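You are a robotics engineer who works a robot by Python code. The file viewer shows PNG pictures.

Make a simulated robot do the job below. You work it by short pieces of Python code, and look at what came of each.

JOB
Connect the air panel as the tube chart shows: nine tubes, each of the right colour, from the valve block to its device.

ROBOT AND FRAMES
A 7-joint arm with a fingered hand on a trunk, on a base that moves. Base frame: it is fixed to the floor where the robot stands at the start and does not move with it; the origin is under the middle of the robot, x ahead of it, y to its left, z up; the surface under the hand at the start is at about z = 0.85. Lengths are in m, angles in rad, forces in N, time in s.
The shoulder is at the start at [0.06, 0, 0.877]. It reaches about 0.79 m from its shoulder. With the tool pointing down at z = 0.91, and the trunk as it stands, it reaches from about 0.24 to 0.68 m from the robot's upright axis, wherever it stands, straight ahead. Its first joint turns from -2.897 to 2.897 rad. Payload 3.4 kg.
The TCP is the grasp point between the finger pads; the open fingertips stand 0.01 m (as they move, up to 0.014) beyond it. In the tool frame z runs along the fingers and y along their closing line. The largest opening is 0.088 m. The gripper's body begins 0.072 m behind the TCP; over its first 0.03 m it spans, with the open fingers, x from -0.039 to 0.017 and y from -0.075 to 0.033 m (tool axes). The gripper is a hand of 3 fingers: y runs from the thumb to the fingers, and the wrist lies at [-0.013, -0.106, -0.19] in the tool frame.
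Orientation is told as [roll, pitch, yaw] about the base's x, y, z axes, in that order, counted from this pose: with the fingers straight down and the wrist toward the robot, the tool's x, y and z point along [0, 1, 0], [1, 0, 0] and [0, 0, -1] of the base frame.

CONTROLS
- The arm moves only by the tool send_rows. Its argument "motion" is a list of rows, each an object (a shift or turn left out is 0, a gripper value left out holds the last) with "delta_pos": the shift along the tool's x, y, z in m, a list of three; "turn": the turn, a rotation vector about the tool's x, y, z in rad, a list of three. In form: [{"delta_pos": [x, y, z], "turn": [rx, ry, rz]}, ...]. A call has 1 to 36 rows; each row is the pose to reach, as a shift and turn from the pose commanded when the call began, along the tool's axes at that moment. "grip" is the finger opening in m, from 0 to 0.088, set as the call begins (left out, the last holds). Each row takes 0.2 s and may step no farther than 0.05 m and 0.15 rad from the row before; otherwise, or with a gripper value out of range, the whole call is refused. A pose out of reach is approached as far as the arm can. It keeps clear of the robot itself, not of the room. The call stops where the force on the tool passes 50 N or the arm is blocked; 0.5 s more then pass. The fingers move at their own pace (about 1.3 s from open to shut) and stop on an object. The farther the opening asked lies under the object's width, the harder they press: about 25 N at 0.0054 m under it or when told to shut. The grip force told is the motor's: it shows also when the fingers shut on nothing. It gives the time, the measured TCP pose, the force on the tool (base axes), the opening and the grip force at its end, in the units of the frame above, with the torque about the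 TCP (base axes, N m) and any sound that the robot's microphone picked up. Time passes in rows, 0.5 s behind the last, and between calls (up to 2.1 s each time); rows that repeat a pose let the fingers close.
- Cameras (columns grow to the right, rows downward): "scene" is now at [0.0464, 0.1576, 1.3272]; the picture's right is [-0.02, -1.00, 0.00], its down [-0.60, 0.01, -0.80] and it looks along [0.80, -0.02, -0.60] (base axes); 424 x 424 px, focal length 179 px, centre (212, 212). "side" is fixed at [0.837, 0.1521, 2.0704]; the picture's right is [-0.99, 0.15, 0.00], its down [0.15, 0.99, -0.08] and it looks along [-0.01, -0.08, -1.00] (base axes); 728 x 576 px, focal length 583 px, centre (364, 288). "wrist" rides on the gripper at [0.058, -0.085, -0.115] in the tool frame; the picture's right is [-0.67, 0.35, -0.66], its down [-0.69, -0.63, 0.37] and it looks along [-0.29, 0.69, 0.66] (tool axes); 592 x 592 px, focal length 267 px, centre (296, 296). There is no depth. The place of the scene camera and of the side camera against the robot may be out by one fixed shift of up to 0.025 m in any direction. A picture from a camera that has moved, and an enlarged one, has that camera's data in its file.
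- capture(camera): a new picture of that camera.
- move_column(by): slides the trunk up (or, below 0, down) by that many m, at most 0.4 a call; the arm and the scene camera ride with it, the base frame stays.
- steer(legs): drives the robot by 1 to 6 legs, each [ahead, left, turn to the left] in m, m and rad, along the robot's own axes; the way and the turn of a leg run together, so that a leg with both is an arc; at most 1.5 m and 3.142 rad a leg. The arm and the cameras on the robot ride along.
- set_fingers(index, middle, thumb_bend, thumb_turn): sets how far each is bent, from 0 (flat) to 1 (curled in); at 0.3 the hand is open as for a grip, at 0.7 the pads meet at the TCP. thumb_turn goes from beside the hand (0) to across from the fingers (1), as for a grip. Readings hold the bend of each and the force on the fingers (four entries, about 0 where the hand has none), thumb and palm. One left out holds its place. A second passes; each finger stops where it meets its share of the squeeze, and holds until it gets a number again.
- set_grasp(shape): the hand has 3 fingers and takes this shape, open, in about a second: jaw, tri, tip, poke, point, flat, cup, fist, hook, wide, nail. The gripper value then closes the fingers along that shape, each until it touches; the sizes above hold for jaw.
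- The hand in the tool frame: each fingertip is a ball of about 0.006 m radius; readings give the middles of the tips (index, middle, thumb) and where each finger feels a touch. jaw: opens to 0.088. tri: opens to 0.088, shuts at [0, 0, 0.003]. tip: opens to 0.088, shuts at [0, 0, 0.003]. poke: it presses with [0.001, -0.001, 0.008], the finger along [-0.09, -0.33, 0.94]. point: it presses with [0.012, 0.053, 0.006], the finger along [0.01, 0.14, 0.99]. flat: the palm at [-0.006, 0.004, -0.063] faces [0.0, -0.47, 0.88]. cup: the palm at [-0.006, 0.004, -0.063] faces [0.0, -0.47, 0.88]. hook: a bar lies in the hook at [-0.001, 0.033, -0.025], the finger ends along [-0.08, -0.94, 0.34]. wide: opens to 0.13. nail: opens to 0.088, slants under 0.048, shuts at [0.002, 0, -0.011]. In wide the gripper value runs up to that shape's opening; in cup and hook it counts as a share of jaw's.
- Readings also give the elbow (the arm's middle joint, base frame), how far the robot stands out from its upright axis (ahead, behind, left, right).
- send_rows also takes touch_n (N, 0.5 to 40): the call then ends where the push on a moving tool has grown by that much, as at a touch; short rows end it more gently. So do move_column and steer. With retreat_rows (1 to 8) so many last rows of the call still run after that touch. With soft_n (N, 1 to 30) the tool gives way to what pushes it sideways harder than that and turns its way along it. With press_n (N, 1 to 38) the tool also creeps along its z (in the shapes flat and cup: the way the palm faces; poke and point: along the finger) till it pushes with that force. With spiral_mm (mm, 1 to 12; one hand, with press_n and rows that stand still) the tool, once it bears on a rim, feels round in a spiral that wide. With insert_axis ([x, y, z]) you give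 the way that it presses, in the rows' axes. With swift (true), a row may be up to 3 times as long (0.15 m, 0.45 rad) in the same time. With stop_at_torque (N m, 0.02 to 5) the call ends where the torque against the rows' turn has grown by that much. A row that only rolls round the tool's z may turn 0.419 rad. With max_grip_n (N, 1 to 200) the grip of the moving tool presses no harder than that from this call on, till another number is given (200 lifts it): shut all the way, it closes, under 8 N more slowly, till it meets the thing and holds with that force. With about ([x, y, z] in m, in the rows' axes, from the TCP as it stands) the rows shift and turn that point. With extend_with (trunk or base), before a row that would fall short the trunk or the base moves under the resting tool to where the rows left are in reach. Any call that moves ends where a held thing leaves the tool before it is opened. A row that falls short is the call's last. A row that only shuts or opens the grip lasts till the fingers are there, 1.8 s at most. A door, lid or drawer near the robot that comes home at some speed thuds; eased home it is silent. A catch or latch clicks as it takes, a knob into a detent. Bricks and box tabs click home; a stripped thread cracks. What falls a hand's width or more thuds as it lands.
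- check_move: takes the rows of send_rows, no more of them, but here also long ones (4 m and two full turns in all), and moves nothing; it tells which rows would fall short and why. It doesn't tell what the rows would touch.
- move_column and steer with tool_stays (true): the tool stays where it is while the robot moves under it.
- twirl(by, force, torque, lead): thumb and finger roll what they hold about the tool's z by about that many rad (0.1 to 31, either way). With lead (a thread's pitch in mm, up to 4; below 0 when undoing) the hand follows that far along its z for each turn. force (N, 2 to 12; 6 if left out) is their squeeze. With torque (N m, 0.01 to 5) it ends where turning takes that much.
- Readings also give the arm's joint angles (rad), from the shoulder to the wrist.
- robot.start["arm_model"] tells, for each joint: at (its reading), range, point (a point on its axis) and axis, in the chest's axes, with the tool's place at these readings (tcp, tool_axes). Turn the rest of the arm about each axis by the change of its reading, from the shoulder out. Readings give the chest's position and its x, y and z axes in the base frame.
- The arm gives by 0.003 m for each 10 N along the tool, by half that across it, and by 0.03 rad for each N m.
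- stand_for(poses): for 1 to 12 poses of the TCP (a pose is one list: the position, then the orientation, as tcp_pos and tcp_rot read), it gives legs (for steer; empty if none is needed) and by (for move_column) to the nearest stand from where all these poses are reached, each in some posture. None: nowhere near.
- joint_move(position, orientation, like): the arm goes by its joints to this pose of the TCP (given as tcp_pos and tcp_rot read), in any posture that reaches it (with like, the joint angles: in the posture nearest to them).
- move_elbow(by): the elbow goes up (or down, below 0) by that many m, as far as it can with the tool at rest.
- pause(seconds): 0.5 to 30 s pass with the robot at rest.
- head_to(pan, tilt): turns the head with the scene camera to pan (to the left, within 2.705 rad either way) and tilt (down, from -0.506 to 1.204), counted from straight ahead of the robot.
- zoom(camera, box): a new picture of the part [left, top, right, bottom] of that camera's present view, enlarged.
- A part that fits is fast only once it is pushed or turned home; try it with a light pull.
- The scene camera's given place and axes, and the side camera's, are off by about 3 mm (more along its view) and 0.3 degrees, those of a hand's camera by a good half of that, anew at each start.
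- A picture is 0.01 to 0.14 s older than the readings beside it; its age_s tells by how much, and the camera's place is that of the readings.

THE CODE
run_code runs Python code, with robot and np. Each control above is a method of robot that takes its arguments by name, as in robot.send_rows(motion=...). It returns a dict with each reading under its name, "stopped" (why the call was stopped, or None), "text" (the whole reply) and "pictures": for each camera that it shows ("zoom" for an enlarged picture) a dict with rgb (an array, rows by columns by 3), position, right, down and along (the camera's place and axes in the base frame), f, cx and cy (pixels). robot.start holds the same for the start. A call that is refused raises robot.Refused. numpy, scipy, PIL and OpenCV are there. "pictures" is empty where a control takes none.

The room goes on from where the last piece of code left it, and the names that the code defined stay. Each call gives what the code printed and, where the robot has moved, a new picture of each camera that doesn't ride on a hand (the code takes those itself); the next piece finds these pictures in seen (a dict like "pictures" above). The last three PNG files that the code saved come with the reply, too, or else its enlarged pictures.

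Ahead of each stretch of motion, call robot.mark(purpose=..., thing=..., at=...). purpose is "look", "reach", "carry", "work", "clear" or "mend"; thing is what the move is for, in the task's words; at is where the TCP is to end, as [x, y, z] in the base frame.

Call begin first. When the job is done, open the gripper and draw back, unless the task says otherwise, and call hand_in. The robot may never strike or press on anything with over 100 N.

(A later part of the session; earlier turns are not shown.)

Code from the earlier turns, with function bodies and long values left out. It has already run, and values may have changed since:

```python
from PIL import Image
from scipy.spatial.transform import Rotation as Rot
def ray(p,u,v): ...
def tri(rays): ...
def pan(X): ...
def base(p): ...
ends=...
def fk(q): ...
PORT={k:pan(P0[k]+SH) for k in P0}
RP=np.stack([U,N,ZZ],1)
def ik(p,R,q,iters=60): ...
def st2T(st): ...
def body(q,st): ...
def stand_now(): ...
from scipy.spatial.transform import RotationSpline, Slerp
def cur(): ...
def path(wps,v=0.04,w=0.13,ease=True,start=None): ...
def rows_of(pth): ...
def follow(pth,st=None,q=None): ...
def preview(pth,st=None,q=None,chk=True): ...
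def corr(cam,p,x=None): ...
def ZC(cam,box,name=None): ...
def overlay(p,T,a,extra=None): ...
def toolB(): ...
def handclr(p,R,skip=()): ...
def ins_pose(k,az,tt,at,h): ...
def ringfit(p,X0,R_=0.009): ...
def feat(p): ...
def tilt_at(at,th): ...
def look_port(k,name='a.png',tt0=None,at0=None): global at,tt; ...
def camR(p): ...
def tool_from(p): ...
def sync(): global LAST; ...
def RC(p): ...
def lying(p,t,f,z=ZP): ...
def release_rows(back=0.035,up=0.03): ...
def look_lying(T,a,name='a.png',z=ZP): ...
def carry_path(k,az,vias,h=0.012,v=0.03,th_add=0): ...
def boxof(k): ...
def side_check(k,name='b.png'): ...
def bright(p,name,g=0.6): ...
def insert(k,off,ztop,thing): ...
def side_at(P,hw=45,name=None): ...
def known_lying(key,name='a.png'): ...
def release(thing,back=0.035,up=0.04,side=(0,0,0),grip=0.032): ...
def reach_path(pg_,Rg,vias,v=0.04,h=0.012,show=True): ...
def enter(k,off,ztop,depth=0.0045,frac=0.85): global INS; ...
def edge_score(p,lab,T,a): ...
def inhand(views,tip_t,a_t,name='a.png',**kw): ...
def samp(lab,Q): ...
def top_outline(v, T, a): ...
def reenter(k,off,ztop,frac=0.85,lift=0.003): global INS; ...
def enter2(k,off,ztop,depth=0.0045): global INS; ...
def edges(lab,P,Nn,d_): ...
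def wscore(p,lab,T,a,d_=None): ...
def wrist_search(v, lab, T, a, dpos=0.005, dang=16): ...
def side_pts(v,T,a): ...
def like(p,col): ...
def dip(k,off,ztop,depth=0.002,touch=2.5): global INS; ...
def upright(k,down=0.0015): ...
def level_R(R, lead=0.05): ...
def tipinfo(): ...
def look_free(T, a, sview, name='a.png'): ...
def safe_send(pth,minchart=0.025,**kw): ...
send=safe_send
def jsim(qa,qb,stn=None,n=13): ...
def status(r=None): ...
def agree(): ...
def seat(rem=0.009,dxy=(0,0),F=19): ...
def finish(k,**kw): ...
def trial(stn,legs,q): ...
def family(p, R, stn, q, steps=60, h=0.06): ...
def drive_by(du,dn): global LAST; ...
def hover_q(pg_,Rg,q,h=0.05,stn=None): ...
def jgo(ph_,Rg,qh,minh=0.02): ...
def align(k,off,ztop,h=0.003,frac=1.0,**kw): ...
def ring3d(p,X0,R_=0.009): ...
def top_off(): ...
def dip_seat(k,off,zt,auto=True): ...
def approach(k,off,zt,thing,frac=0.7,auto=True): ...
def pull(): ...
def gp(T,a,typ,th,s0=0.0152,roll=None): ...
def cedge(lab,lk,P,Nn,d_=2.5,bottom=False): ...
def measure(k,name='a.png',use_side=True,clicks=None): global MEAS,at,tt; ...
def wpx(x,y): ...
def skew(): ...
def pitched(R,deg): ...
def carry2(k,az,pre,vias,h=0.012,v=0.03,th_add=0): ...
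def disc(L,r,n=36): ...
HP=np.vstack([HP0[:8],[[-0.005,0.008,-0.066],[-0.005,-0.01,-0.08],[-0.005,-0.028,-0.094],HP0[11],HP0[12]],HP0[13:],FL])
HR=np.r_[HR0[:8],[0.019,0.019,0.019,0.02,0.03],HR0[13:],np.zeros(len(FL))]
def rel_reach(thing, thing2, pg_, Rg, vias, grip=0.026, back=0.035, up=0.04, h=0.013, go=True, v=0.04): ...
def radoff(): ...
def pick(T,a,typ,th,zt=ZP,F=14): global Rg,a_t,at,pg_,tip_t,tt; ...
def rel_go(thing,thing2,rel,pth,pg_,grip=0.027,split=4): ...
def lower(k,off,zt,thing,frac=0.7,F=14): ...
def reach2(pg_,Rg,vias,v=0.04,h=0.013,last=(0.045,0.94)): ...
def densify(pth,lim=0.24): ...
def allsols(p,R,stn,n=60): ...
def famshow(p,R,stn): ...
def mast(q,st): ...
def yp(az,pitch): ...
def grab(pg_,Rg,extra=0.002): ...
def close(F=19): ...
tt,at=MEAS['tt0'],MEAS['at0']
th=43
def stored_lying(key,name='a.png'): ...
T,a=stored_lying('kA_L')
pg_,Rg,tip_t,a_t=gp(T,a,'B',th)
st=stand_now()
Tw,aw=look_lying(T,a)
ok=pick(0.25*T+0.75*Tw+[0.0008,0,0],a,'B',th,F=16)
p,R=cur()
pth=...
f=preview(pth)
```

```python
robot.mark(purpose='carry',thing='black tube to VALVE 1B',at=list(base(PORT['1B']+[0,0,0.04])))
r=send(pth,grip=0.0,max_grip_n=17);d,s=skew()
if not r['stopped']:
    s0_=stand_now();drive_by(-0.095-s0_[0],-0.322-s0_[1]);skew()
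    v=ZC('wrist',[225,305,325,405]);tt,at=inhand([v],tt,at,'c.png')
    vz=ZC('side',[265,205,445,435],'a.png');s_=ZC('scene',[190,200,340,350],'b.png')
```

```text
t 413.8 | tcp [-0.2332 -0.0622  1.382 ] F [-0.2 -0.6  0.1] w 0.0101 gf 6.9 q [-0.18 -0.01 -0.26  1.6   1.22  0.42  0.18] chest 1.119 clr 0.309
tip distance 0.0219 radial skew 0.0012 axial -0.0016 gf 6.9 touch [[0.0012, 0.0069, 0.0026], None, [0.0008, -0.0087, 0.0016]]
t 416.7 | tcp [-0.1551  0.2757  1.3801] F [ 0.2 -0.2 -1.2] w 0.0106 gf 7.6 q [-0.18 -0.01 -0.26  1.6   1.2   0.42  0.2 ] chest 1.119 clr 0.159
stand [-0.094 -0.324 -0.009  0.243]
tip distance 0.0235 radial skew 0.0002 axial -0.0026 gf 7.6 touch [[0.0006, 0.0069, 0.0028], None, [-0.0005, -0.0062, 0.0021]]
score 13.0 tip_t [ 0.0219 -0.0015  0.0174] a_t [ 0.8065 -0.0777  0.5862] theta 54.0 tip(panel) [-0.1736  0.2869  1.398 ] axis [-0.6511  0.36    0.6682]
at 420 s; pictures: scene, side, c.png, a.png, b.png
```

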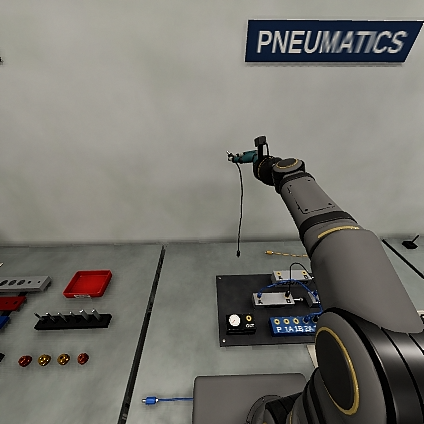

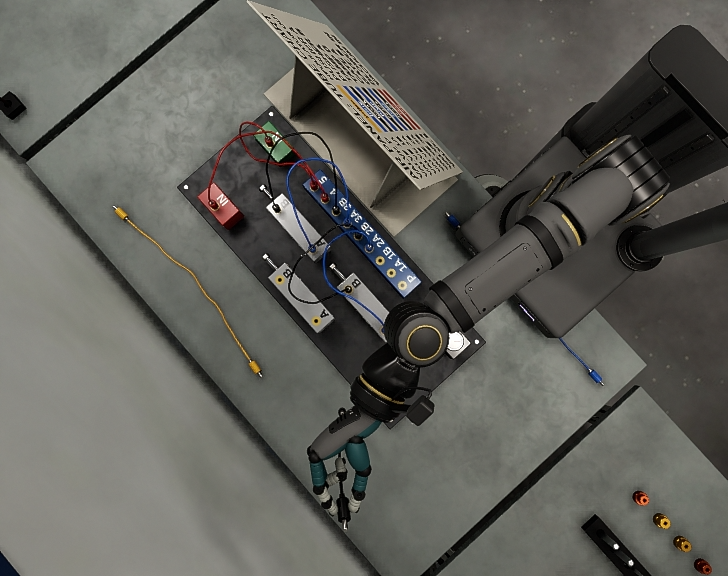

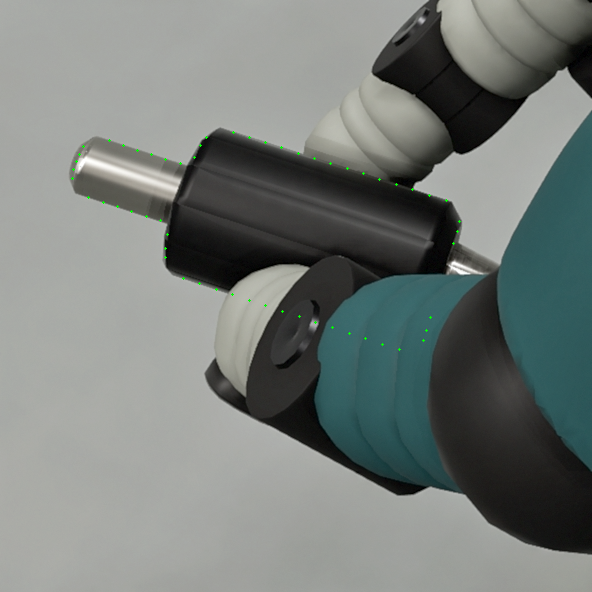

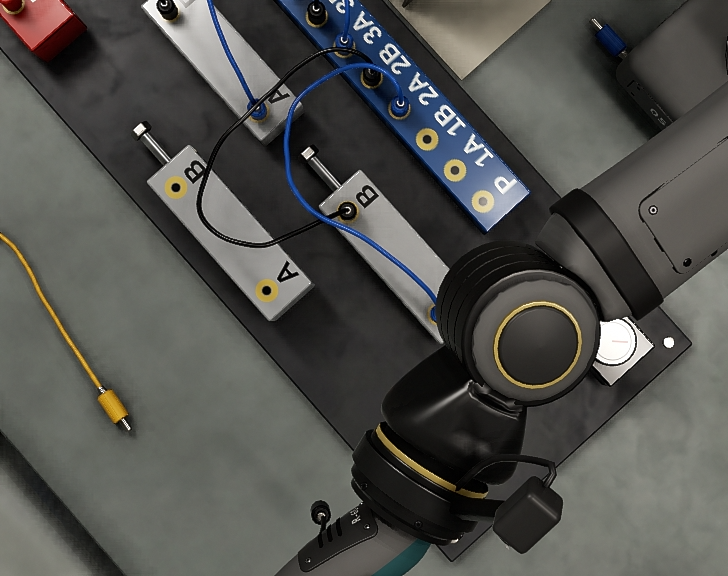

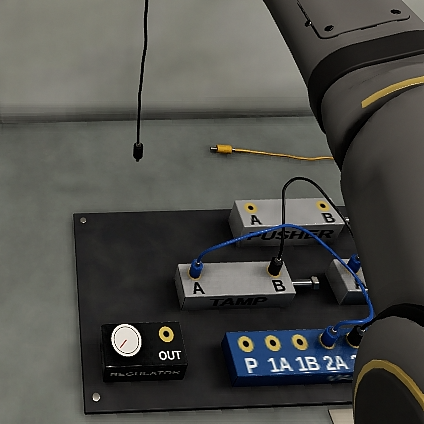

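```python
def addhose(name,side_view,spx,other_view,opx):
    P=np.array([pan(tri([ray(side_view,*s),ray(other_view,*o)])[0]) for s,o in zip(spx,opx)]);print(name,P.round(3).tolist());return P
def epi(vA,px,vB,curve):
    # the point of a curve in picture B that best meets the ray of px in picture A
    c=np.array(curve,float);t=np.r_[0,np.cumsum(np.linalg.norm(np.diff(c,axis=0),axis=1))];s=np.linspace(0,t[-1],120);C=np.c_[np.interp(s,t,c[:,0]),np.interp(s,t,c[:,1])]
    rs=[tri([ray(vA,*px),ray(vB,*x)]) for x in C];b=min(rs,key=lambda r:r[1][0]+(0 if 0.9<r[0][2]<1.12 else 1));return pan(b[0]),b[1][0]
blue=[(198,257),(215,246),(250,233),(290,227),(320,243),(350,270),(368,300)]
HOSE=[]
for px in [(425,292),(400,262),(360,238),(320,215),(295,185),(287,140)]:
    X,e=epi(vz,px,s_,blue);HOSE.append(X);print('blue',X.round(3),round(e,4))
black=[(277,257),(284,220),(285,190),(297,178),(315,185),(335,212)]
for px in [(320,218),(285,237),(245,245),(212,232),(198,195),(212,155)]:
    X,e=epi(vz,px,s_,black);HOSE.append(X);print('black',X.round(3),round(e,4))
HOSE=np.array(HOSE)
def hoseclr(p,R):
    X=p+HP@R.T;D=np.linalg.norm(X[:,None]-HOSE[None],axis=2)-HR[:,None];i,j=np.unravel_index(D.argmin(),D.shape);return (round(float(D.min()),3),int(i),int(j))
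pth=carry_path('1B',-52,[(-0.135,0.315,1.295,0.03),(-0.12,0.285,1.24,0.12),(-0.065,0.18,1.135,0.45),(0.02,0.05,1.04,0.86)],v=0.028,th_add=1)
f=follow(pth)
for (P,Q),x in list(zip(pth,f))[::2]+[(pth[-1],f[-1])]: print(P.round(3),x[0].round(2),'%.3f'%x[2],handclr(P,Q),hoseclr(P,Q),body(x[0],stand_now())[2][3].round(2))
```

```text
blue [-0.024  0.087  0.967] 0.0004
blue [0.005 0.087 0.989] 0.0002
blue [0.039 0.097 0.982] 0.0001
blue [0.073 0.107 0.97 ] 0.0001
blue [0.105 0.106 0.952] 0.0004
blue [0.136 0.087 0.937] 0.0004
black [0.073 0.109 0.939] 0.0
black [0.075 0.138 1.   ] 0.0
black [0.094 0.165 0.971] 0.0002
black [0.116 0.177 0.981] 0.0001
black [0.147 0.167 0.964] 0.0002
black [0.163 0.14  0.951] 0.0022
1B -52 26 rows ok True chart 0.158 hand (0.0151, 'plug2A', 3) seat (0.0107, 'plug2A', 3) q [-0.29  0.68 -0.21  2.18 -1.15  1.12  1.68] maxdq 0.34
[-0.153  0.285  1.37 ] [-0.18  0.03 -0.27  1.58  1.25  0.42  0.15] 0.159 (0.1312, 'wall', 3) (0.37, 13, 1) [-0.09 -0.22  1.38]
[-0.142  0.311  1.324] [-0.15  0.14 -0.27  1.58  1.44  0.43 -0.06] 0.159 (0.1051, 'wall', 3) (0.331, 13, 1) [-0.09 -0.19  1.37]
[-0.129  0.308  1.273] [-0.13  0.15 -0.28  1.67  1.44  0.42 -0.16] 0.159 (0.1083, 'wall', 3) (0.3, 13, 1) [-0.09 -0.19  1.37]
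[-0.116  0.278  1.23 ] [-0.18  0.07 -0.32  1.79  1.07  0.37  0.07] 0.159 (0.1389, 'wall', 3) (0.28, 378, 1) [-0.09 -0.21  1.38]
[-0.099  0.244  1.193] [-0.25  0.01 -0.35  1.85  0.41  0.41  0.57] 0.159 (0.1719, 'wall', 3) (0.26, 6, 7) [-0.09 -0.23  1.38]
[-0.081  0.208  1.159] [-0.26 -0.04 -0.32  1.9  -0.08  0.53  0.9 ] 0.159 (0.2075, 'wall', 4) (0.22, 6, 7) [-0.09 -0.24  1.38]
[-0.061  0.173  1.129] [-0.26 -0.06 -0.27  1.95 -0.39  0.69  1.08] 0.159 (0.2102, 'plugTA', 0) (0.177, 0, 1) [-0.09 -0.24  1.38]
[-0.04   0.137  1.104] [-0.27 -0.05 -0.23  2.   -0.6   0.85  1.17] 0.159 (0.1781, 'plugTA', 0) (0.135, 3, 1) [-0.09 -0.24  1.38]
[-0.017  0.102  1.082] [-0.28 -0.02 -0.21  2.05 -0.76  1.01  1.22] 0.159 (0.1529, 'plugTA', 0) (0.098, 3, 1) [-0.09 -0.23  1.38]
[0.006 0.068 1.057] [-0.3   0.06 -0.19  2.11 -0.89  1.13  1.28] 0.159 (0.1287, 'plugTB', 3) (0.07, 3, 1) [-0.1  -0.21  1.38]
[0.032 0.036 1.026] [-0.3   0.17 -0.2   2.19 -1.01  1.2   1.36] 0.159 (0.0956, 'plugTB', 3) (0.058, 3, 2) [-0.11 -0.19  1.37]
[0.059 0.008 0.988] [-0.3   0.32 -0.22  2.26 -1.11  1.19  1.47] 0.159 (0.0663, 'plug2A', 3) (0.048, 8, 1) [-0.12 -0.15  1.36]
[0.065 0.001 0.943] [-0.3   0.54 -0.22  2.22 -1.13  1.17  1.59] 0.159 (0.0218, 'plug2A', 3) (0.027, 9, 1) [-0.13 -0.11  1.33]
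[0.065 0.001 0.933] [-0.3   0.58 -0.22  2.21 -1.14  1.16  1.61] 0.159 (0.0151, 'plug2A', 3) (0.027, 9, 1) [-0.13 -0.1   1.32]
at 420 s; pictures: none, as the robot has not moved
```

```python
pth=densify(pth,0.28);print(len(pth),robot.check_move(motion=rows_of(pth))['text'])
robot.mark(purpose='carry',thing='black tube to VALVE 1B',at=list(base(pth[-1][0])))
r=send(pth,grip=0.0,max_grip_n=17);skew()
if not r['stopped']: off,zt=measure('1B')
vz=ZC('side',[265,205,445,435],'b.png')
```

```text
28 every row is in reach
fingertips at the last pose, as now bent (base frame): [[0.801, -0.003, 0.935], [0.799, 0.039, 0.97], [0.78, 0.006, 0.934]]
t 428.1 | tcp [ 0.0673 -0.0022  0.9368] F [-0.7  0.6  0.2] w 0.0095 gf 7.6 q [-0.24  0.55 -0.17  2.22 -1.16  1.19  1.62] chest 1.119 clr 0.159
tip distance 0.0229 radial skew 0.0002 axial -0.0018 gf 7.6 touch [[0.0008, 0.0066, 0.0024], None, [-0.0002, -0.0081, 0.0016]]
wrist only: score 11.7 ring-tip [-0.0008  0.004  -0.016 ] axis [-0.0358  0.0525 -0.998 ]
side: top score 1.10 depth -0.0032 lateral 0.0005; bottom score 0.44 dd 0.0022
joint: ring-tip [-0.0008  0.0041 -0.0161] axis [ 0.0449  0.0246 -0.9987] theta 54.6 ring [0.0665 0.0019 0.8933] ft [[0.0013, 0.0109, 0.003], [0.0, -0.0119, 0.0018]]
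at 428 s; pictures: scene, side, a.png, b.png
```

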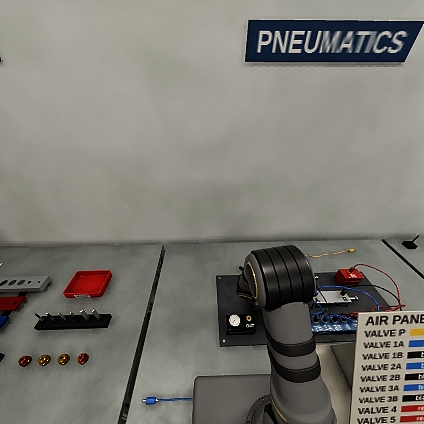

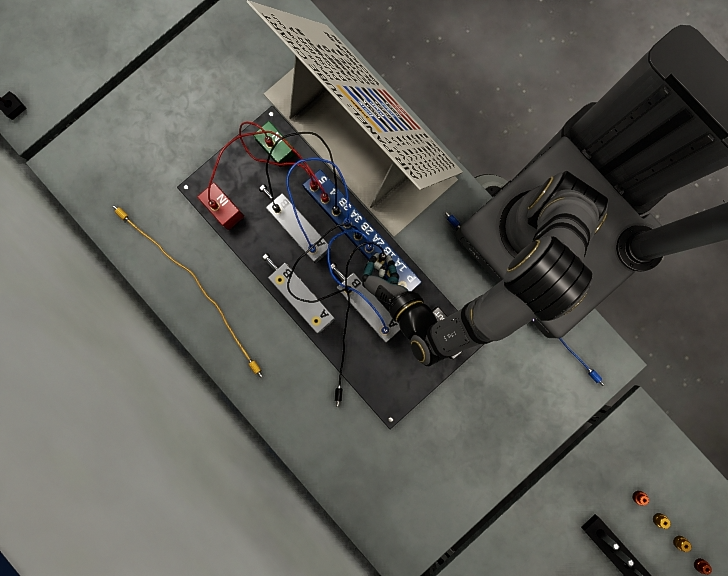

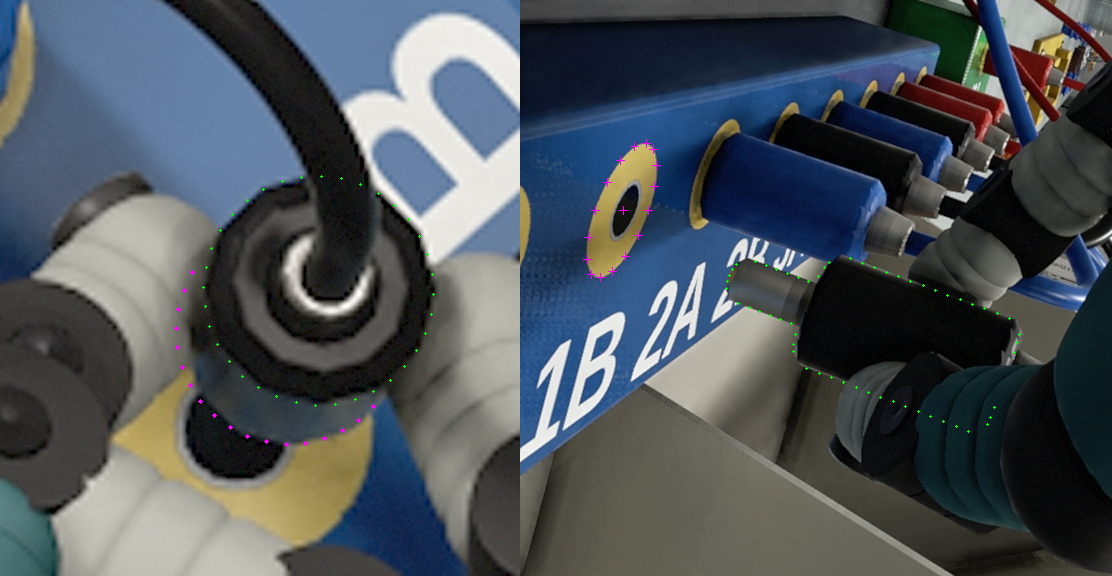

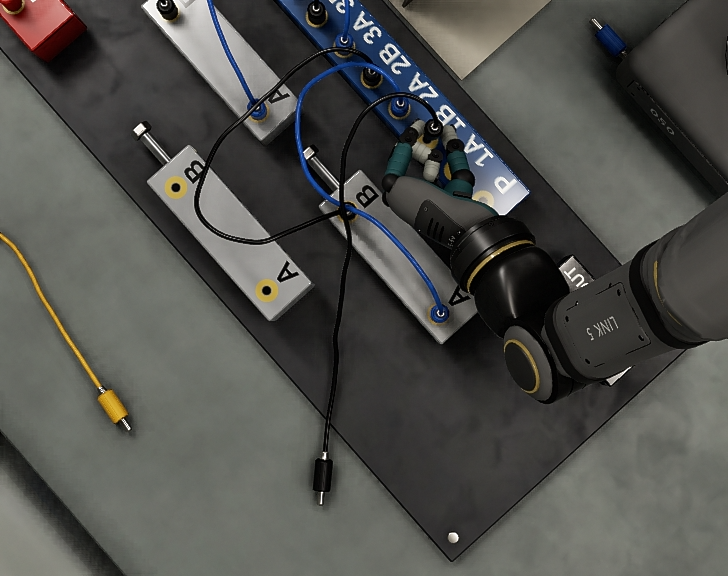

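```python
tt,at=MEAS['tt0'],MEAS['at0']
off,zt=measure('1B',clicks=((322,290),(301,332)))
off,zt=lower('1B',off,zt,'black tube into VALVE 1B',frac=0.5,F=15)
```

```text
wrist only: score 11.7 ring-tip [-0.0007  0.0039 -0.016 ] axis [-0.0405  0.0587 -0.9975]
side: top score 1.10 depth -0.0032 lateral 0.0004; bottom score -4.63 dd 0.0020
joint: ring-tip [-0.0004  0.0038 -0.0161] axis [ 0.0331  0.0333 -0.9989] theta 55.4 ring [0.0665 0.0019 0.8933] ft [[0.0013, 0.0109, 0.003], [0.0, -0.0119, 0.0018]]
seat clearance (0.0113, 'plug2A', 3)
t 429.3 | tcp [0.0676 0.0025 0.9245] F [-0.2  0.7 -0.3] w 0.0097 gf 7.3 q [-0.23  0.6  -0.16  2.19 -1.15  1.17  1.61] chest 1.119 clr 0.160
wrist only: score 12.4 ring-tip [-0.001  -0.0011 -0.0044] axis [-0.0459  0.026  -0.9986]
side: top score 1.09 depth -0.0022 lateral 0.0001; bottom score 0.77 dd 0.0018
joint: ring-tip [-0.0014 -0.001  -0.0044] axis [ 0.0199  0.0036 -0.9998] theta 54.6 ring [0.0658 0.0013 0.8928] ft [[0.0013, 0.0109, 0.003], [0.0, -0.0119, 0.0018]]
agree 0.0004
tip distance 0.0229 radial skew 0.0002 axial -0.0018 gf 7.3 touch [[0.001, 0.0062, 0.0025], None, [0.0007, -0.0086, 0.0018]]
at 429 s; pictures: scene, side, a.png, b.png
```

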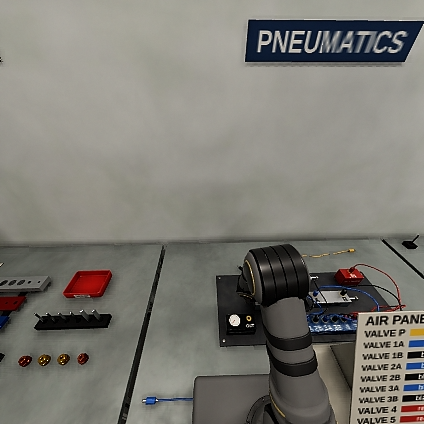

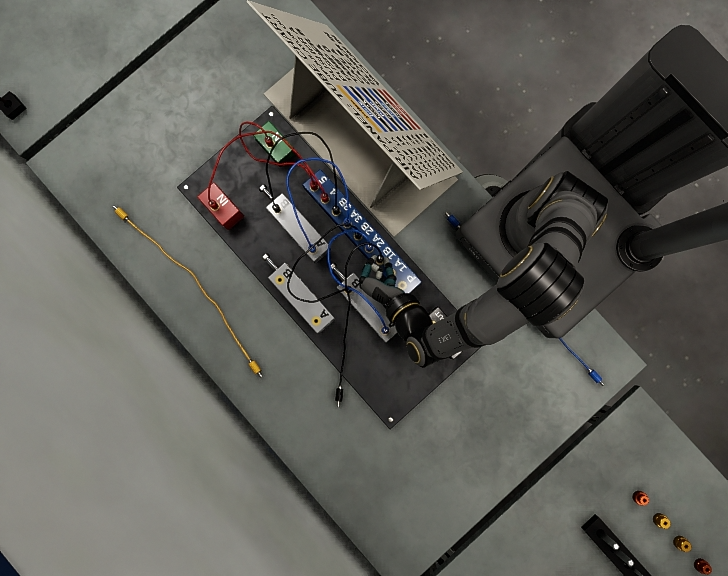

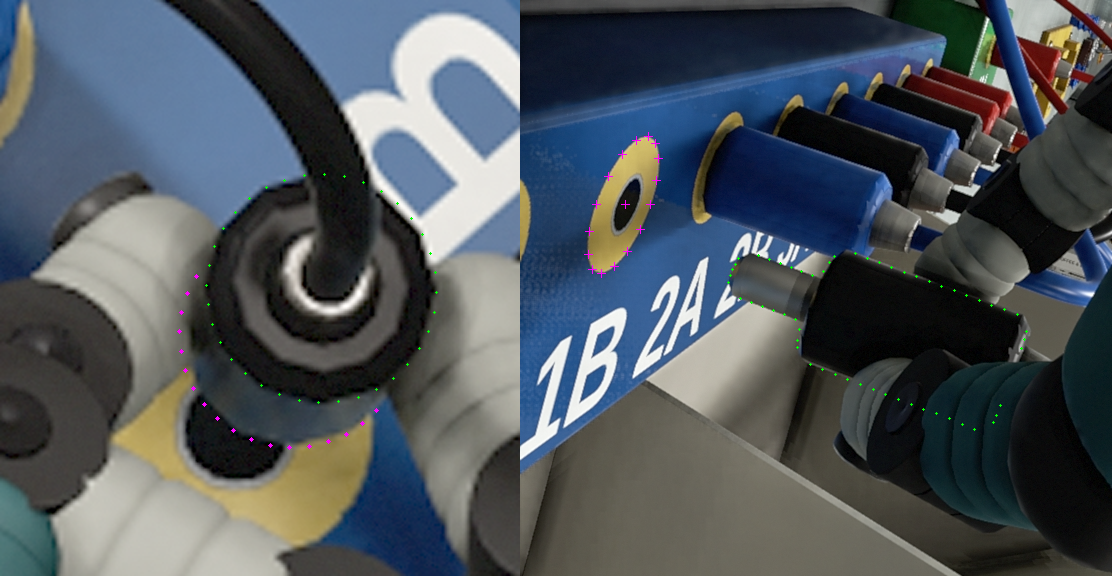

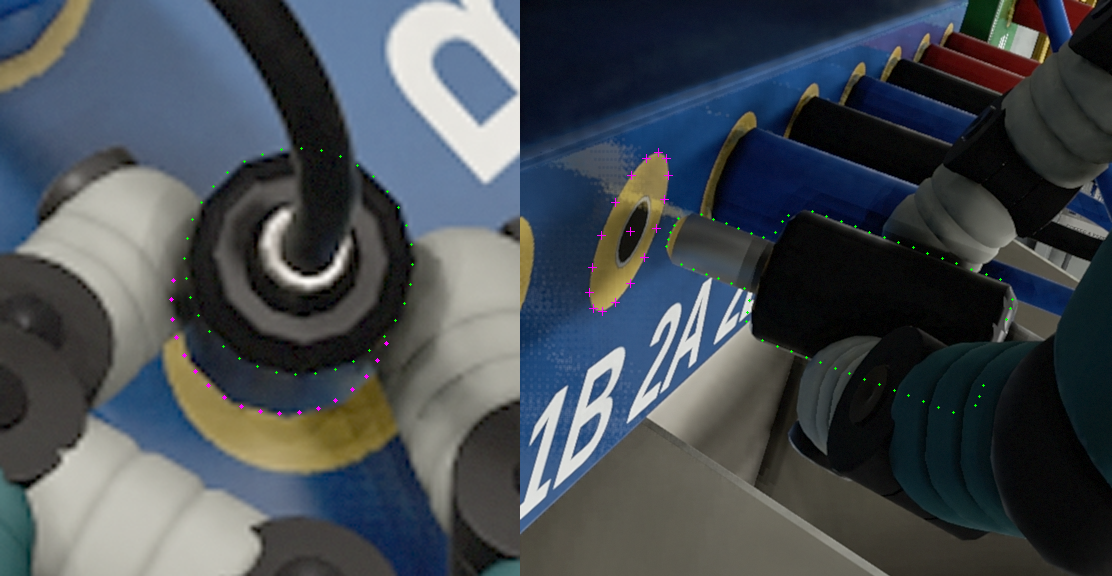

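```python
dip_seat('1B',off*0.85,zt);skew()
```

```text
t 431.7 | tcp [0.0648 0.0027 0.9184] F [ 1.3 -0.6  0.6] w 0.0101 gf 7.2 q [-0.24  0.62 -0.16  2.18 -1.15  1.16  1.63] chest 1.119 clr 0.160
depth 0.0034 [[0.0002, 0.0095, 0.003], [-0.0062, -0.0019, -0.0486], [0.0, -0.0119, 0.0018]]
   thumb-index dz -0.0004 mid y -0.0012 mid [ 0.0646 -0.0001  0.9168]
wrist only: score 11.8 ring-tip [ 0.0018 -0.0009  0.0013] axis [-0.0019  0.033  -0.9995]
side: top score 1.07 depth 0.0002 lateral 0.0002; bottom score 0.63 dd 0.0020
joint: ring-tip [-0.001   0.0001  0.0015] axis [ 0.0683  0.0087 -0.9976] theta 53.1 ring [0.0669 0.001  0.8915] ft [[0.0002, 0.0095, 0.003], [0.0, -0.0119, 0.0018]]
lateral 0.0002 depth 0.0013 top [0.0015 0.0004]
STOP after dip False
tip distance 0.0214 radial skew 0.0008 axial -0.0009 gf 7.2 touch [[-0.0003, 0.0077, 0.003], None, [-0.0007, -0.0076, 0.0019]]
at 432 s; pictures: scene, side, c.png
```

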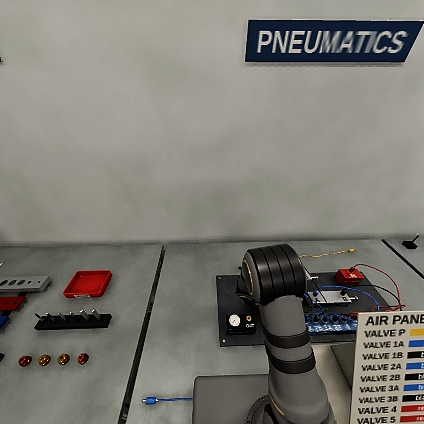

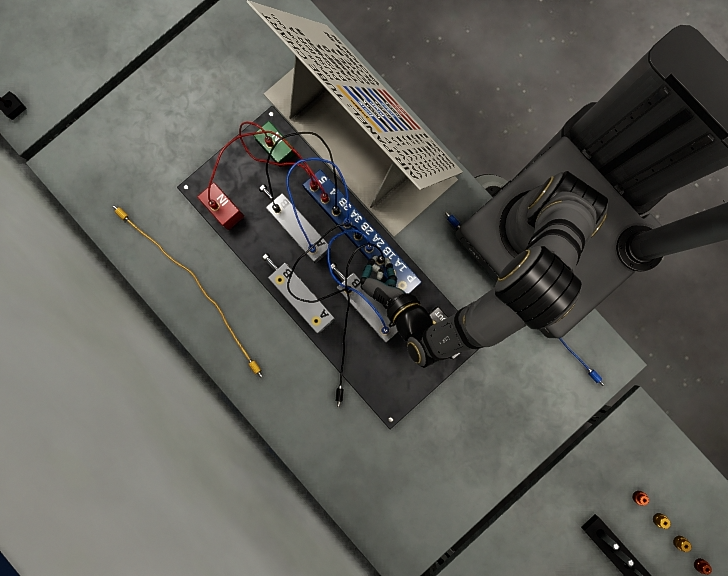

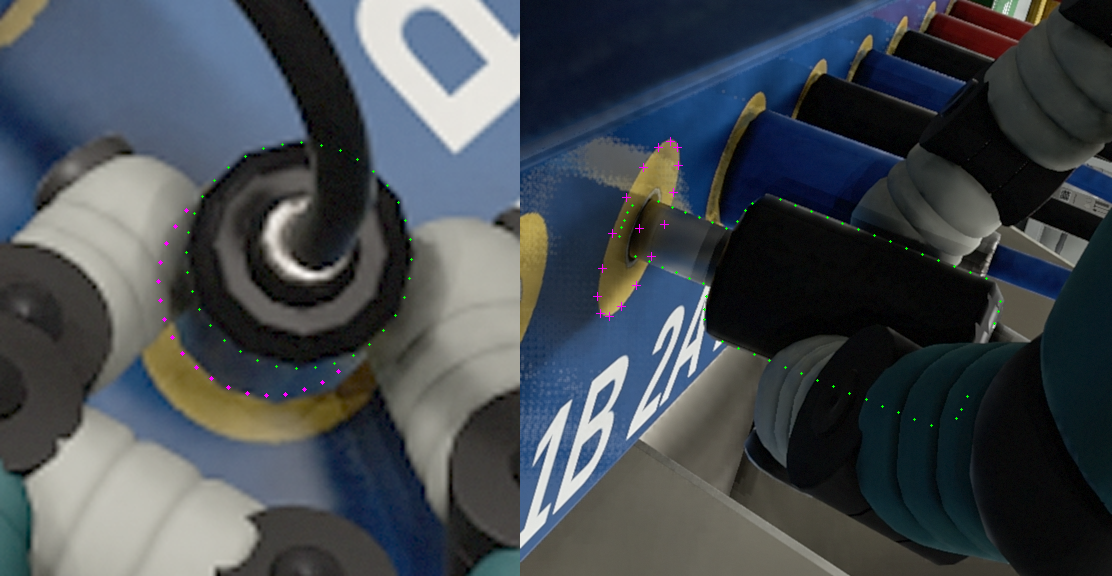

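```python
finish('1B',dxy=tuple(top_off()*0.62),rem=0.010);skew()
tv=ZC('side',[305,365,375,421],'b.png')
```

```text
t 434.1 | tcp [0.0658 0.0032 0.9039] F [-1.3  0.  17.2] w 0.0086 gf 18.9 q [-0.24  0.69 -0.16  2.16 -1.16  1.15  1.66] chest 1.120 clr 0.159
   > heard: snap
   thumb-index dz 0.0027 mid y 0.0007 mid [0.0669 0.0004 0.9055]
sank 0.0132
t 435.2 | tcp [0.0663 0.0012 0.9098] F [-1.9 -1.3 -7.2] w 0.0085 gf 19.2 q [-0.24  0.65 -0.16  2.18 -1.16  1.14  1.64] chest 1.118 clr 0.159
   > mean force: [-2.34, 0.61, -7.12]
SEATED 1B pull -7.2
tip distance 0.0202 radial skew 0.0012 axial 0.0004 gf 19.2 touch [[0.0012, 0.0064, 0.0036], None, [0.0021, -0.0081, 0.0023]]
at 435 s; pictures: scene, side, a.png, b.png
```

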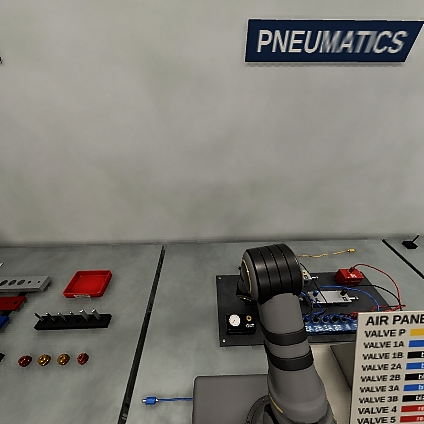

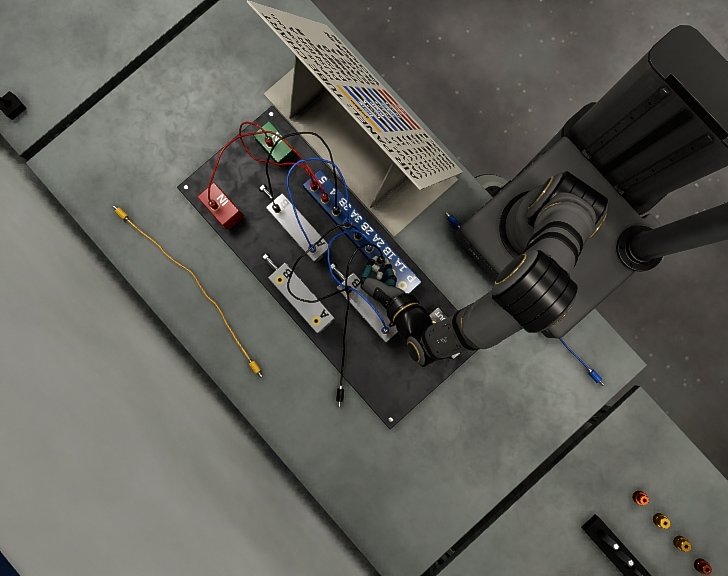

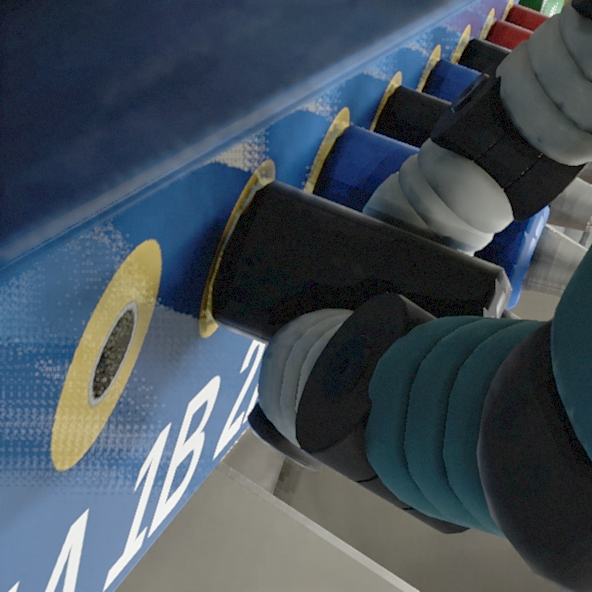

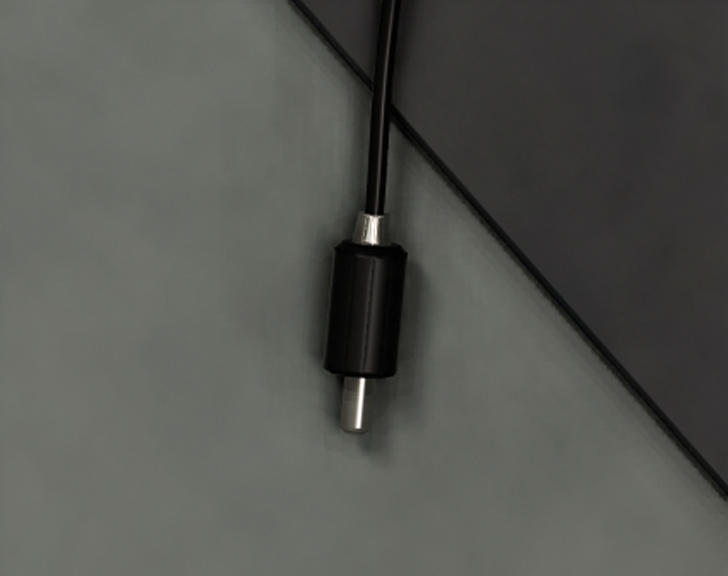

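```python
T,a=lying(tv,(353,433),(376,214));th=46
pg_,Rg,tip_t,a_t=gp(T,a,'B',th);print(pg_,handclr(pg_,Rg))
rel,st0,pb_=release_rows(0.022,0.045);R=st0[1];sl=Slerp([0,1],Rot.from_matrix([R,Rg]))
pthA=rel+path([(pb_+[-0.003,-0.002,0],R)],v=0.024,start=st0)
pthB=path([(np.array([0.01,0.03,1.03]),sl(0.12).as_matrix()),(np.array([-0.045,0.12,1.04]),sl(0.45).as_matrix()),(np.array([-0.07,0.205,0.975]),sl(0.8).as_matrix()),(pg_+[0,0,0.04]-0.012*Rg[:,2],sl(0.96).as_matrix()),(pg_+[0,0,0.013],Rg)],v=0.038,start=pthA[-1])
f=follow(pthA+pthB+[(pg_,Rg)])
for (P,Q),x in list(zip(pthA+pthB,f))[::2]: print(P.round(3),x[0].round(2),'%.3f'%x[2],handclr(P,Q),hoseclr(P,Q),body(x[0],stand_now())[2][3].round(2))
for az in (-45,-55,-65,-75):
    p2,R2=ins_pose('PB',az,tip_t,tilt_at(a_t,49),0.012);p1,R1=ins_pose('PB',az,tip_t,tilt_at(a_t,49),-0.015);sl=Slerp([0,1],Rot.from_matrix([Rg,R2]))
    pc=path([(pg_+[0.002,0,0.04],Rg),(np.array([-0.02,0.255,1.0]),sl(0.3).as_matrix()),(np.array([0.1,0.24,1.03]),sl(0.8).as_matrix()),(p2+[0,0.005,0.03],R2),(p2,R2),(p1,R1)],v=0.03,start=(pg_,Rg))
    f2=follow(pc,None,f[-1][0]);print(az,all(x[1] for x in f2),f2[-1][0].round(2),'chart %.3f'%min(x[2] for x in f2),hoseclr(p1,R1),handclr(p1,R1))
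```

```text
clicks [-0.0998  0.263   0.8575] len 0.0437 az 132.3 | fit [-0.0996  0.2629  0.8575] az 132.3
[-0.0816  0.2432  0.8602] (0.0026, 'plugTA', 139)
[0.066 0.003 0.908] [-0.23  0.66 -0.16  2.17 -1.15  1.14  1.65] 0.159 (0.0051, 'plug1B', 7) (0.017, 360, 0) [-0.13 -0.08  1.3 ]
[0.066 0.003 0.908] [-0.23  0.66 -0.16  2.17 -1.15  1.14  1.65] 0.159 (0.0051, 'plug1B', 7) (0.017, 360, 0) [-0.13 -0.08  1.3 ]
[0.06  0.007 0.932] [-0.24  0.58 -0.16  2.18 -1.13  1.19  1.58] 0.159 (0.0157, 'plug1B', 3) (0.02, 9, 1) [-0.13 -0.09  1.32]
[0.053 0.013 0.96 ] [-0.25  0.49 -0.15  2.17 -1.1   1.24  1.5 ] 0.159 (0.0396, 'plug1B', 3) (0.018, 9, 1) [-0.13 -0.11  1.33]
[0.043 0.016 0.982] [-0.26  0.4  -0.14  2.18 -1.07  1.27  1.46] 0.159 (0.0602, 'plug1B', 3) (0.029, 8, 1) [-0.12 -0.13  1.35]
[0.005 0.033 1.031] [-0.29  0.17 -0.1   2.17 -0.96  1.29  1.38] 0.159 (0.107, 'plugTB', 3) (0.054, 3, 1) [-0.11 -0.19  1.37]
[-0.023  0.071  1.038] [-0.28  0.11 -0.09  2.12 -0.88  1.15  1.41] 0.159 (0.1083, 'plugTA', 0) (0.05, 3, 1) [-0.11 -0.2   1.37]
[-0.044  0.116  1.04 ] [-0.25  0.1  -0.09  2.07 -0.82  0.96  1.46] 0.159 (0.111, 'plugTA', 0) (0.073, 3, 1) [-0.1  -0.2   1.37]
[-0.057  0.154  1.027] [-0.22  0.12 -0.12  2.09 -0.81  0.69  1.57] 0.159 (0.1087, 'plugTA', 0) (0.093, 0, 0) [-0.1  -0.2   1.37]
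[-0.066  0.189  0.994] [-0.22  0.21 -0.2   2.14 -1.02  0.33  1.9 ] 0.159 (0.1008, 'plugTA', 0) (0.098, 2, 0) [-0.1  -0.18  1.37]
[-0.073  0.222  0.947] [ 0.68  0.51  0.69  2.15 -2.24  0.43  2.97] 0.105 (0.0845, 'plugTA', 381) (0.063, 379, 0) [-0.01 -0.13  1.33]
[-0.079  0.242  0.886] [ 1.01  1.11  0.98  2.09 -2.73  0.74  2.97] -0.023 (0.0213, 'plugTA', 236) (0.015, 134, 0) [ 0.1  -0.11  1.22]
-45 True [ 0.59  1.01  0.58  1.44 -1.67  1.36  1.15] chart -0.036 (0.005, 2, 9) (0.0112, 'pusher', 0)
-55 True [ 0.54  1.1   0.58  1.23 -1.58  1.49  1.13] chart -0.036 (0.011, 2, 9) (0.0112, 'pusher', 0)
-65 True [ 0.48  1.22  0.57  0.99 -1.52  1.62  1.1 ] chart -0.036 (0.018, 2, 9) (0.0106, 'pusher', 3)
-75 True [ 0.4   1.38  0.56  0.63 -1.48  1.75  1.02] chart -0.036 (0.025, 1, 10) (0.0104, 'pusher', 3)
at 435 s; pictures: none, as the robot has not moved
```

```python
for th in (50,53,56):
    pg_,Rg,tip_t,a_t=gp(T,a,'B',th);print(th,handclr(pg_,Rg),hoseclr(pg_,Rg))
th=53;pg_,Rg,tip_t,a_t=gp(T,a,'B',th)
famshow(pg_,Rg,stand_now())
```

```text
50 (0.0071, 'plate', 0) (0.011, 13, 0)
53 (0.0076, 'plate', 0) (0.018, 13, 0)
56 (0.0081, 'plate', 0) (0.026, 13, 0)
[-0.095 -0.323] 48
   [ 0.35  0.79  0.32  2.03 -2.83  0.55 -2.66] mast 0.127 chart 0.095 [-0.03 -0.06  1.28]
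   [ 0.56  0.86  0.54  2.03 -2.74  0.6  -2.91] mast 0.127 chart 0.062 [ 0.01 -0.07  1.27]

   [-1.14  1.82 -1.34  2.03 -0.5  -0.94  2.97] mast 0.118 chart 0.159 [-0.31 -0.13  1.05]
   [-1.06  1.58 -1.22  2.03 -0.52 -0.83  2.72] mast 0.121 chart 0.159 [-0.3  -0.11  1.11]
   [-0.96  1.34 -1.09  2.03 -0.5  -0.72  2.44] mast 0.125 chart 0.159 [-0.28 -0.09  1.16]
   [-0.83  1.14 -0.94  2.03 -0.43 -0.63  2.16] mast 0.127 chart 0.159 [-0.25 -0.07  1.21]
   [-0.67  0.99 -0.77  2.03 -0.33 -0.56  1.86] mast 0.127 chart 0.159 [-0.22 -0.07  1.24]
   [-0.5   0.88 -0.58  2.03 -0.21 -0.52  1.58] mast 0.127 chart 0.159 [-0.18 -0.06  1.26]
   [-0.31  0.8  -0.38  2.03 -0.08 -0.5   1.3 ] mast 0.127 chart 0.158 [-0.14 -0.06  1.28]
   [-0.11  0.76 -0.17  2.03  0.05 -0.5   1.03] mast 0.127 chart 0.144 [-0.11 -0.06  1.28]
   [ 0.1   0.76  0.06  2.03  0.18 -0.51  0.78] mast 0.127 chart 0.123 [-0.07 -0.06  1.28]
   [ 0.32  0.78  0.28  2.03  0.29 -0.55  0.52] mast 0.127 chart 0.100 [-0.04 -0.06  1.28]
   [ 0.53  0.85  0.51  2.03  0.39 -0.59  0.27] mast 0.127 chart 0.068 [ 0.   -0.07  1.27]
   [ 0.73  0.96  0.72  2.03  0.46 -0.66  0.01] mast 0.127 chart 0.031 [ 0.04 -0.08  1.25]
   [ 0.91  1.12  0.92  2.03  0.51 -0.75 -0.25] mast 0.127 chart -0.016 [ 0.08 -0.09  1.21]
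   [ 1.05  1.34  1.09  2.03  0.52 -0.86 -0.51] mast 0.127 chart -0.049 [ 0.12 -0.11  1.16]
   [ 1.16  1.59  1.23  2.03  0.49 -0.98 -0.77] mast 0.127 chart -0.062 [ 0.13 -0.13  1.1 ]
   [ 1.24  1.86  1.35  2.03  0.42 -1.08 -1.03] mast 0.127 chart -0.053 [ 0.13 -0.15  1.04]
at 435 s; pictures: none, as the robot has not moved
```

```python
st=stand_now();c0_,Rc_=st2T(st)
qg,ok=ik(Rc_.T@(pg_-c0_),Rc_.T@Rg,np.array([-0.6,0.95,-0.7,2.03,-0.3,-0.55,1.75]));print(qg.round(2),ok)
pthA=rel+path([(pb_+[-0.003,-0.002,0],R),(np.array([0.02,0.022,1.035]),Slerp([0,1],Rot.from_matrix([R,Rg]))(0.08).as_matrix())],v=0.03,start=st0)
fA=follow(pthA);qa=fA[-1][0]
for h_ in (0.07,0.10):
    ph_,qh=hover_q(pg_,Rg,qg,h=h_);print(h_,ph_.round(3),qh.round(2));jsim(qa,qh)
    for s in np.linspace(0,1,9):
        tq,Rq,_,_=fk(qa+(qh-qa)*s);P=Rc_@tq+c0_;print('   ',P.round(3),handclr(P,Rc_@Rq),hoseclr(P,Rc_@Rq))
for az in (-55,-65,-75):
    p2,R2=ins_pose('PB',az,tip_t,tilt_at(a_t,55),0.012);p1,R1=ins_pose('PB',az,tip_t,tilt_at(a_t,55),-0.015);sl=Slerp([0,1],Rot.from_matrix([Rg,R2]))
    pc=path([(pg_+[0.002,0,0.04],Rg),(np.array([-0.02,0.255,1.0]),sl(0.3).as_matrix()),(np.array([0.1,0.24,1.03]),sl(0.8).as_matrix()),(p2+[0,0.005,0.03],R2),(p2,R2),(p1,R1)],v=0.03,start=(pg_,Rg))
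    f2=follow(pc,None,qg);print(az,all(x[1] for x in f2),f2[-1][0].round(2),'chart %.3f'%min(x[2] for x in f2),'maxdq %.2f'%np.abs(np.diff([x[0] for x in f2],axis=0)).max(),hoseclr(p1,R1),handclr(p1,R1))
```

```text
[-0.61  0.94 -0.7   2.03 -0.29 -0.54  1.76] True
0.07 [-0.075  0.237  0.942] [-0.63  0.62 -0.76  2.13 -0.49 -0.38  1.76]
  chart [0.159 0.159 0.159 0.159 0.159 0.159 0.159] hand -0.003 tcp box [-0.075  0.022  0.906] [0.02  0.237 1.035]
    [0.02  0.022 1.035] (0.1096, 'plugTB', 3) (0.066, 4, 1)
    [0.008 0.043 0.993] (0.0683, 'plugTB', 3) (0.02, 4, 1)
    [-0.007  0.066  0.958] (0.0372, 'plugTA', 0) (-0.001, 6, 1)
    [-0.023  0.091  0.932] (0.0039, 'plugTA', 0) (0.0, 7, 0)
    [-0.038  0.118  0.914] (0.0015, 'plugTA', 0) (0.021, 2, 0)
    [-0.051  0.148  0.906] (0.0258, 'plugTA', 1) (0.039, 9, 0)
    [-0.061  0.178  0.908] (0.0465, 'plugTA', 2) (0.045, 486, 0)
    [-0.069  0.209  0.92 ] (0.0614, 'plate', 3) (0.047, 378, 0)
    [-0.075  0.237  0.942] (0.0747, 'plugTA', 381) (0.057, 378, 0)
0.1 [-0.075  0.237  0.972] [-0.62  0.49 -0.75  2.13 -0.57 -0.29  1.77]
  chart [0.159 0.159 0.159 0.159 0.159 0.159 0.159] hand 0.012 tcp box [-0.075  0.022  0.931] [0.02  0.237 1.035]
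    [0.02  0.022 1.035] (0.1096, 'plugTB', 3) (0.066, 4, 1)
    [0.01  0.044 0.999] (0.073, 'plugTB', 3) (0.026, 4, 1)
    [-0.004  0.068  0.97 ] (0.0465, 'plugTA', 0) (0.003, 4, 1)
    [-0.018  0.093  0.948] (0.0197, 'plugTA', 0) (0.006, 0, 0)
    [-0.033  0.121  0.935] (0.0118, 'plugTA', 0) (0.025, 7, 0)
    [-0.046  0.151  0.93 ] (0.0346, 'plugTA', 0) (0.042, 2, 0)
    [-0.058  0.181  0.935] (0.0606, 'plugTA', 1) (0.063, 2, 0)
    [-0.067  0.21   0.949] (0.0852, 'plugTA', 2) (0.069, 377, 1)
    [-0.075  0.237  0.972] (0.1031, 'plugTA', 381) (0.077, 377, 1)
-55 True [ 0.03  1.1  -0.23  1.15 -0.97  1.22  0.97] chart 0.111 maxdq 0.29 (0.015, 2, 9) (0.0103, 'pusher', 0)
-65 True [ 0.09  1.25 -0.21  0.86 -0.88  1.43  0.91] chart 0.101 maxdq 0.28 (0.022, 2, 9) (0.0101, 'pusher', 3)
-75 False [ 0.18  1.57 -0.2   0.24 -0.82  1.74  0.76] chart 0.088 maxdq 0.33 (0.027, 0, 10) (0.0098, 'pusher', 3)
at 435 s; pictures: none, as the robot has not moved
```

```python
sl=Slerp([0,1],Rot.from_matrix([R,Rg]))
pthA=rel+path([(pb_+[-0.003,-0.002,0],R),(np.array([0.015,0.028,1.03]),sl(0.1).as_matrix()),(np.array([-0.035,0.11,1.045]),sl(0.4).as_matrix()),(np.array([-0.06,0.175,1.035]),sl(0.62).as_matrix())],v=0.033,start=st0)
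fA=preview(pthA);qa=fA[-1][0];print(min(hoseclr(*x) for x in pthA),min(handclr(*x) for x in pthA[5:]))
ph_,qh=hover_q(pg_,Rg,qg,h=0.075);print(ph_.round(3),qh.round(2));jsim(qa,qh)
for s in np.linspace(0,1,7):
    tq,Rq,_,_=fk(qa+(qh-qa)*s);P=Rc_@tq+c0_;print('   ',P.round(3),handclr(P,Rc_@Rq),hoseclr(P,Rc_@Rq))
```

```text
16 rows; ok True min clr 0.159 end q [-0.21  0.18 -0.11  1.98 -0.77  0.72  1.51] max dq 0.11
every row is in reach
fingertips at the last pose, as now bent (base frame): [[0.878, 0.205, 1.033], [0.864, 0.199, 1.084], [0.858, 0.211, 1.034]]
(0.016, 9, 1) (0.0577, 'plug1B', 3)
[-0.075  0.237  0.947] [-0.63  0.6  -0.76  2.13 -0.51 -0.37  1.76]
  chart [0.159 0.159 0.159 0.159 0.159 0.159 0.159] hand 0.079 tcp box [-0.08   0.175  0.943] [-0.06   0.237  1.035]
    [-0.06   0.175  1.035] (0.1251, 'plugTA', 0) (0.112, 0, 0)
    [-0.069  0.188  1.004] (0.1099, 'plugTA', 0) (0.107, 0, 0)
    [-0.076  0.199  0.978] (0.1034, 'plugTA', 0) (0.105, 2, 0)
    [-0.08   0.21   0.959] (0.1003, 'plate', 3) (0.097, 377, 1)
    [-0.08   0.219  0.947] (0.0897, 'plate', 3) (0.08, 379, 0)
    [-0.078  0.228  0.943] (0.0863, 'plugTA', 381) (0.067, 378, 0)
    [-0.075  0.237  0.947] (0.0793, 'plugTA', 381) (0.061, 379, 0)
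at 435 s; pictures: scene, side
```

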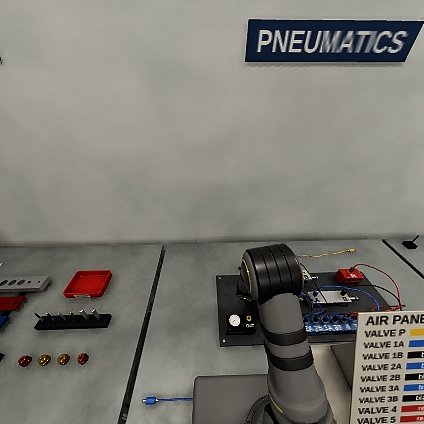

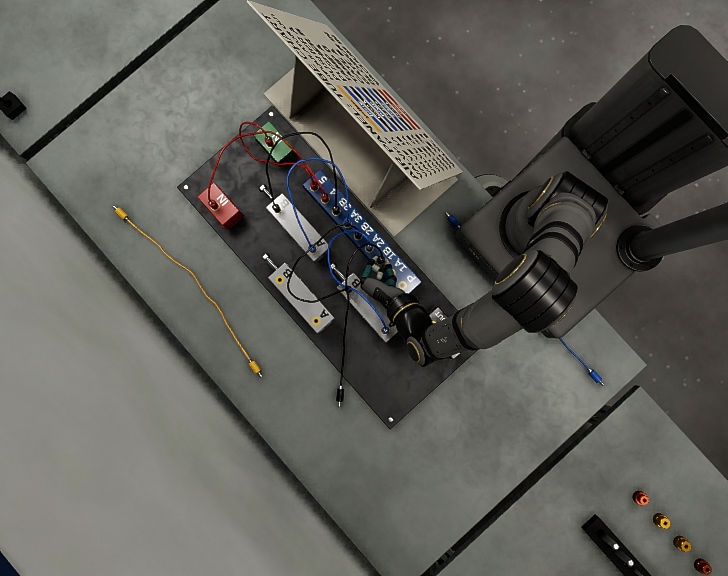

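```python
robot.mark(purpose='clear',thing='black tube at VALVE 1B',at=list(base(pthA[-1][0])))
r=send(pthA,grip=0.026)
robot.mark(purpose='reach',thing='free end of the black tube, for PUSHER B',at=list(base(pg_)))
jgo(ph_,Rg,qh,0.04)
pth=path([(pg_+[0,0,0.04]-0.008*Rg[:,2],Rg),(pg_+[0,0,0.013],Rg)],v=0.025)
f=preview(pth,chk=False)
if min(x[2] for x in f)>0.1:
    send(pth,grip=0.028);Tw,aw=look_lying(T,a);vs=side_at(cur()[0],30,'b.png')
```

```text
t 438.9 | tcp [-0.0608  0.174   1.0363] F [0.1 1.1 0.6] w 0.0249 gf 0.0 q [-0.22  0.18 -0.12  1.98 -0.77  0.73  1.51] chest 1.119 clr 0.159
  chart [0.159 0.159 0.159 0.159 0.159 0.159 0.159] hand 0.080 tcp box [-0.081  0.174  0.943] [-0.062  0.236  1.036]
t 441.3 | tcp [-0.0758  0.2369  0.9506] F [-0.7 -0.7  0. ] w 0.0249 gf 0.0 q [-0.59  0.56 -0.72  2.13 -0.48 -0.34  1.7 ] chest 1.119 clr 0.159
5 rows; ok True min clr 0.159 end q [-0.59  0.87 -0.68  2.04 -0.3  -0.51  1.71] max dq 0.09
t 443.8 | tcp [-0.0814  0.2438  0.8764] F [ 0.  -0.4  1.2] w 0.0257 gf 0.0 q [-0.58  0.87 -0.67  2.05 -0.29 -0.52  1.7 ] chest 1.119 clr 0.159
wrist fit [-0.0991  0.2627  0.8575] d [ 0.0005 -0.0002 -0.    ] az 134.1 [-0.696   0.718   0.0026]
at 444 s; pictures: scene, side, a.png, b.png
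```

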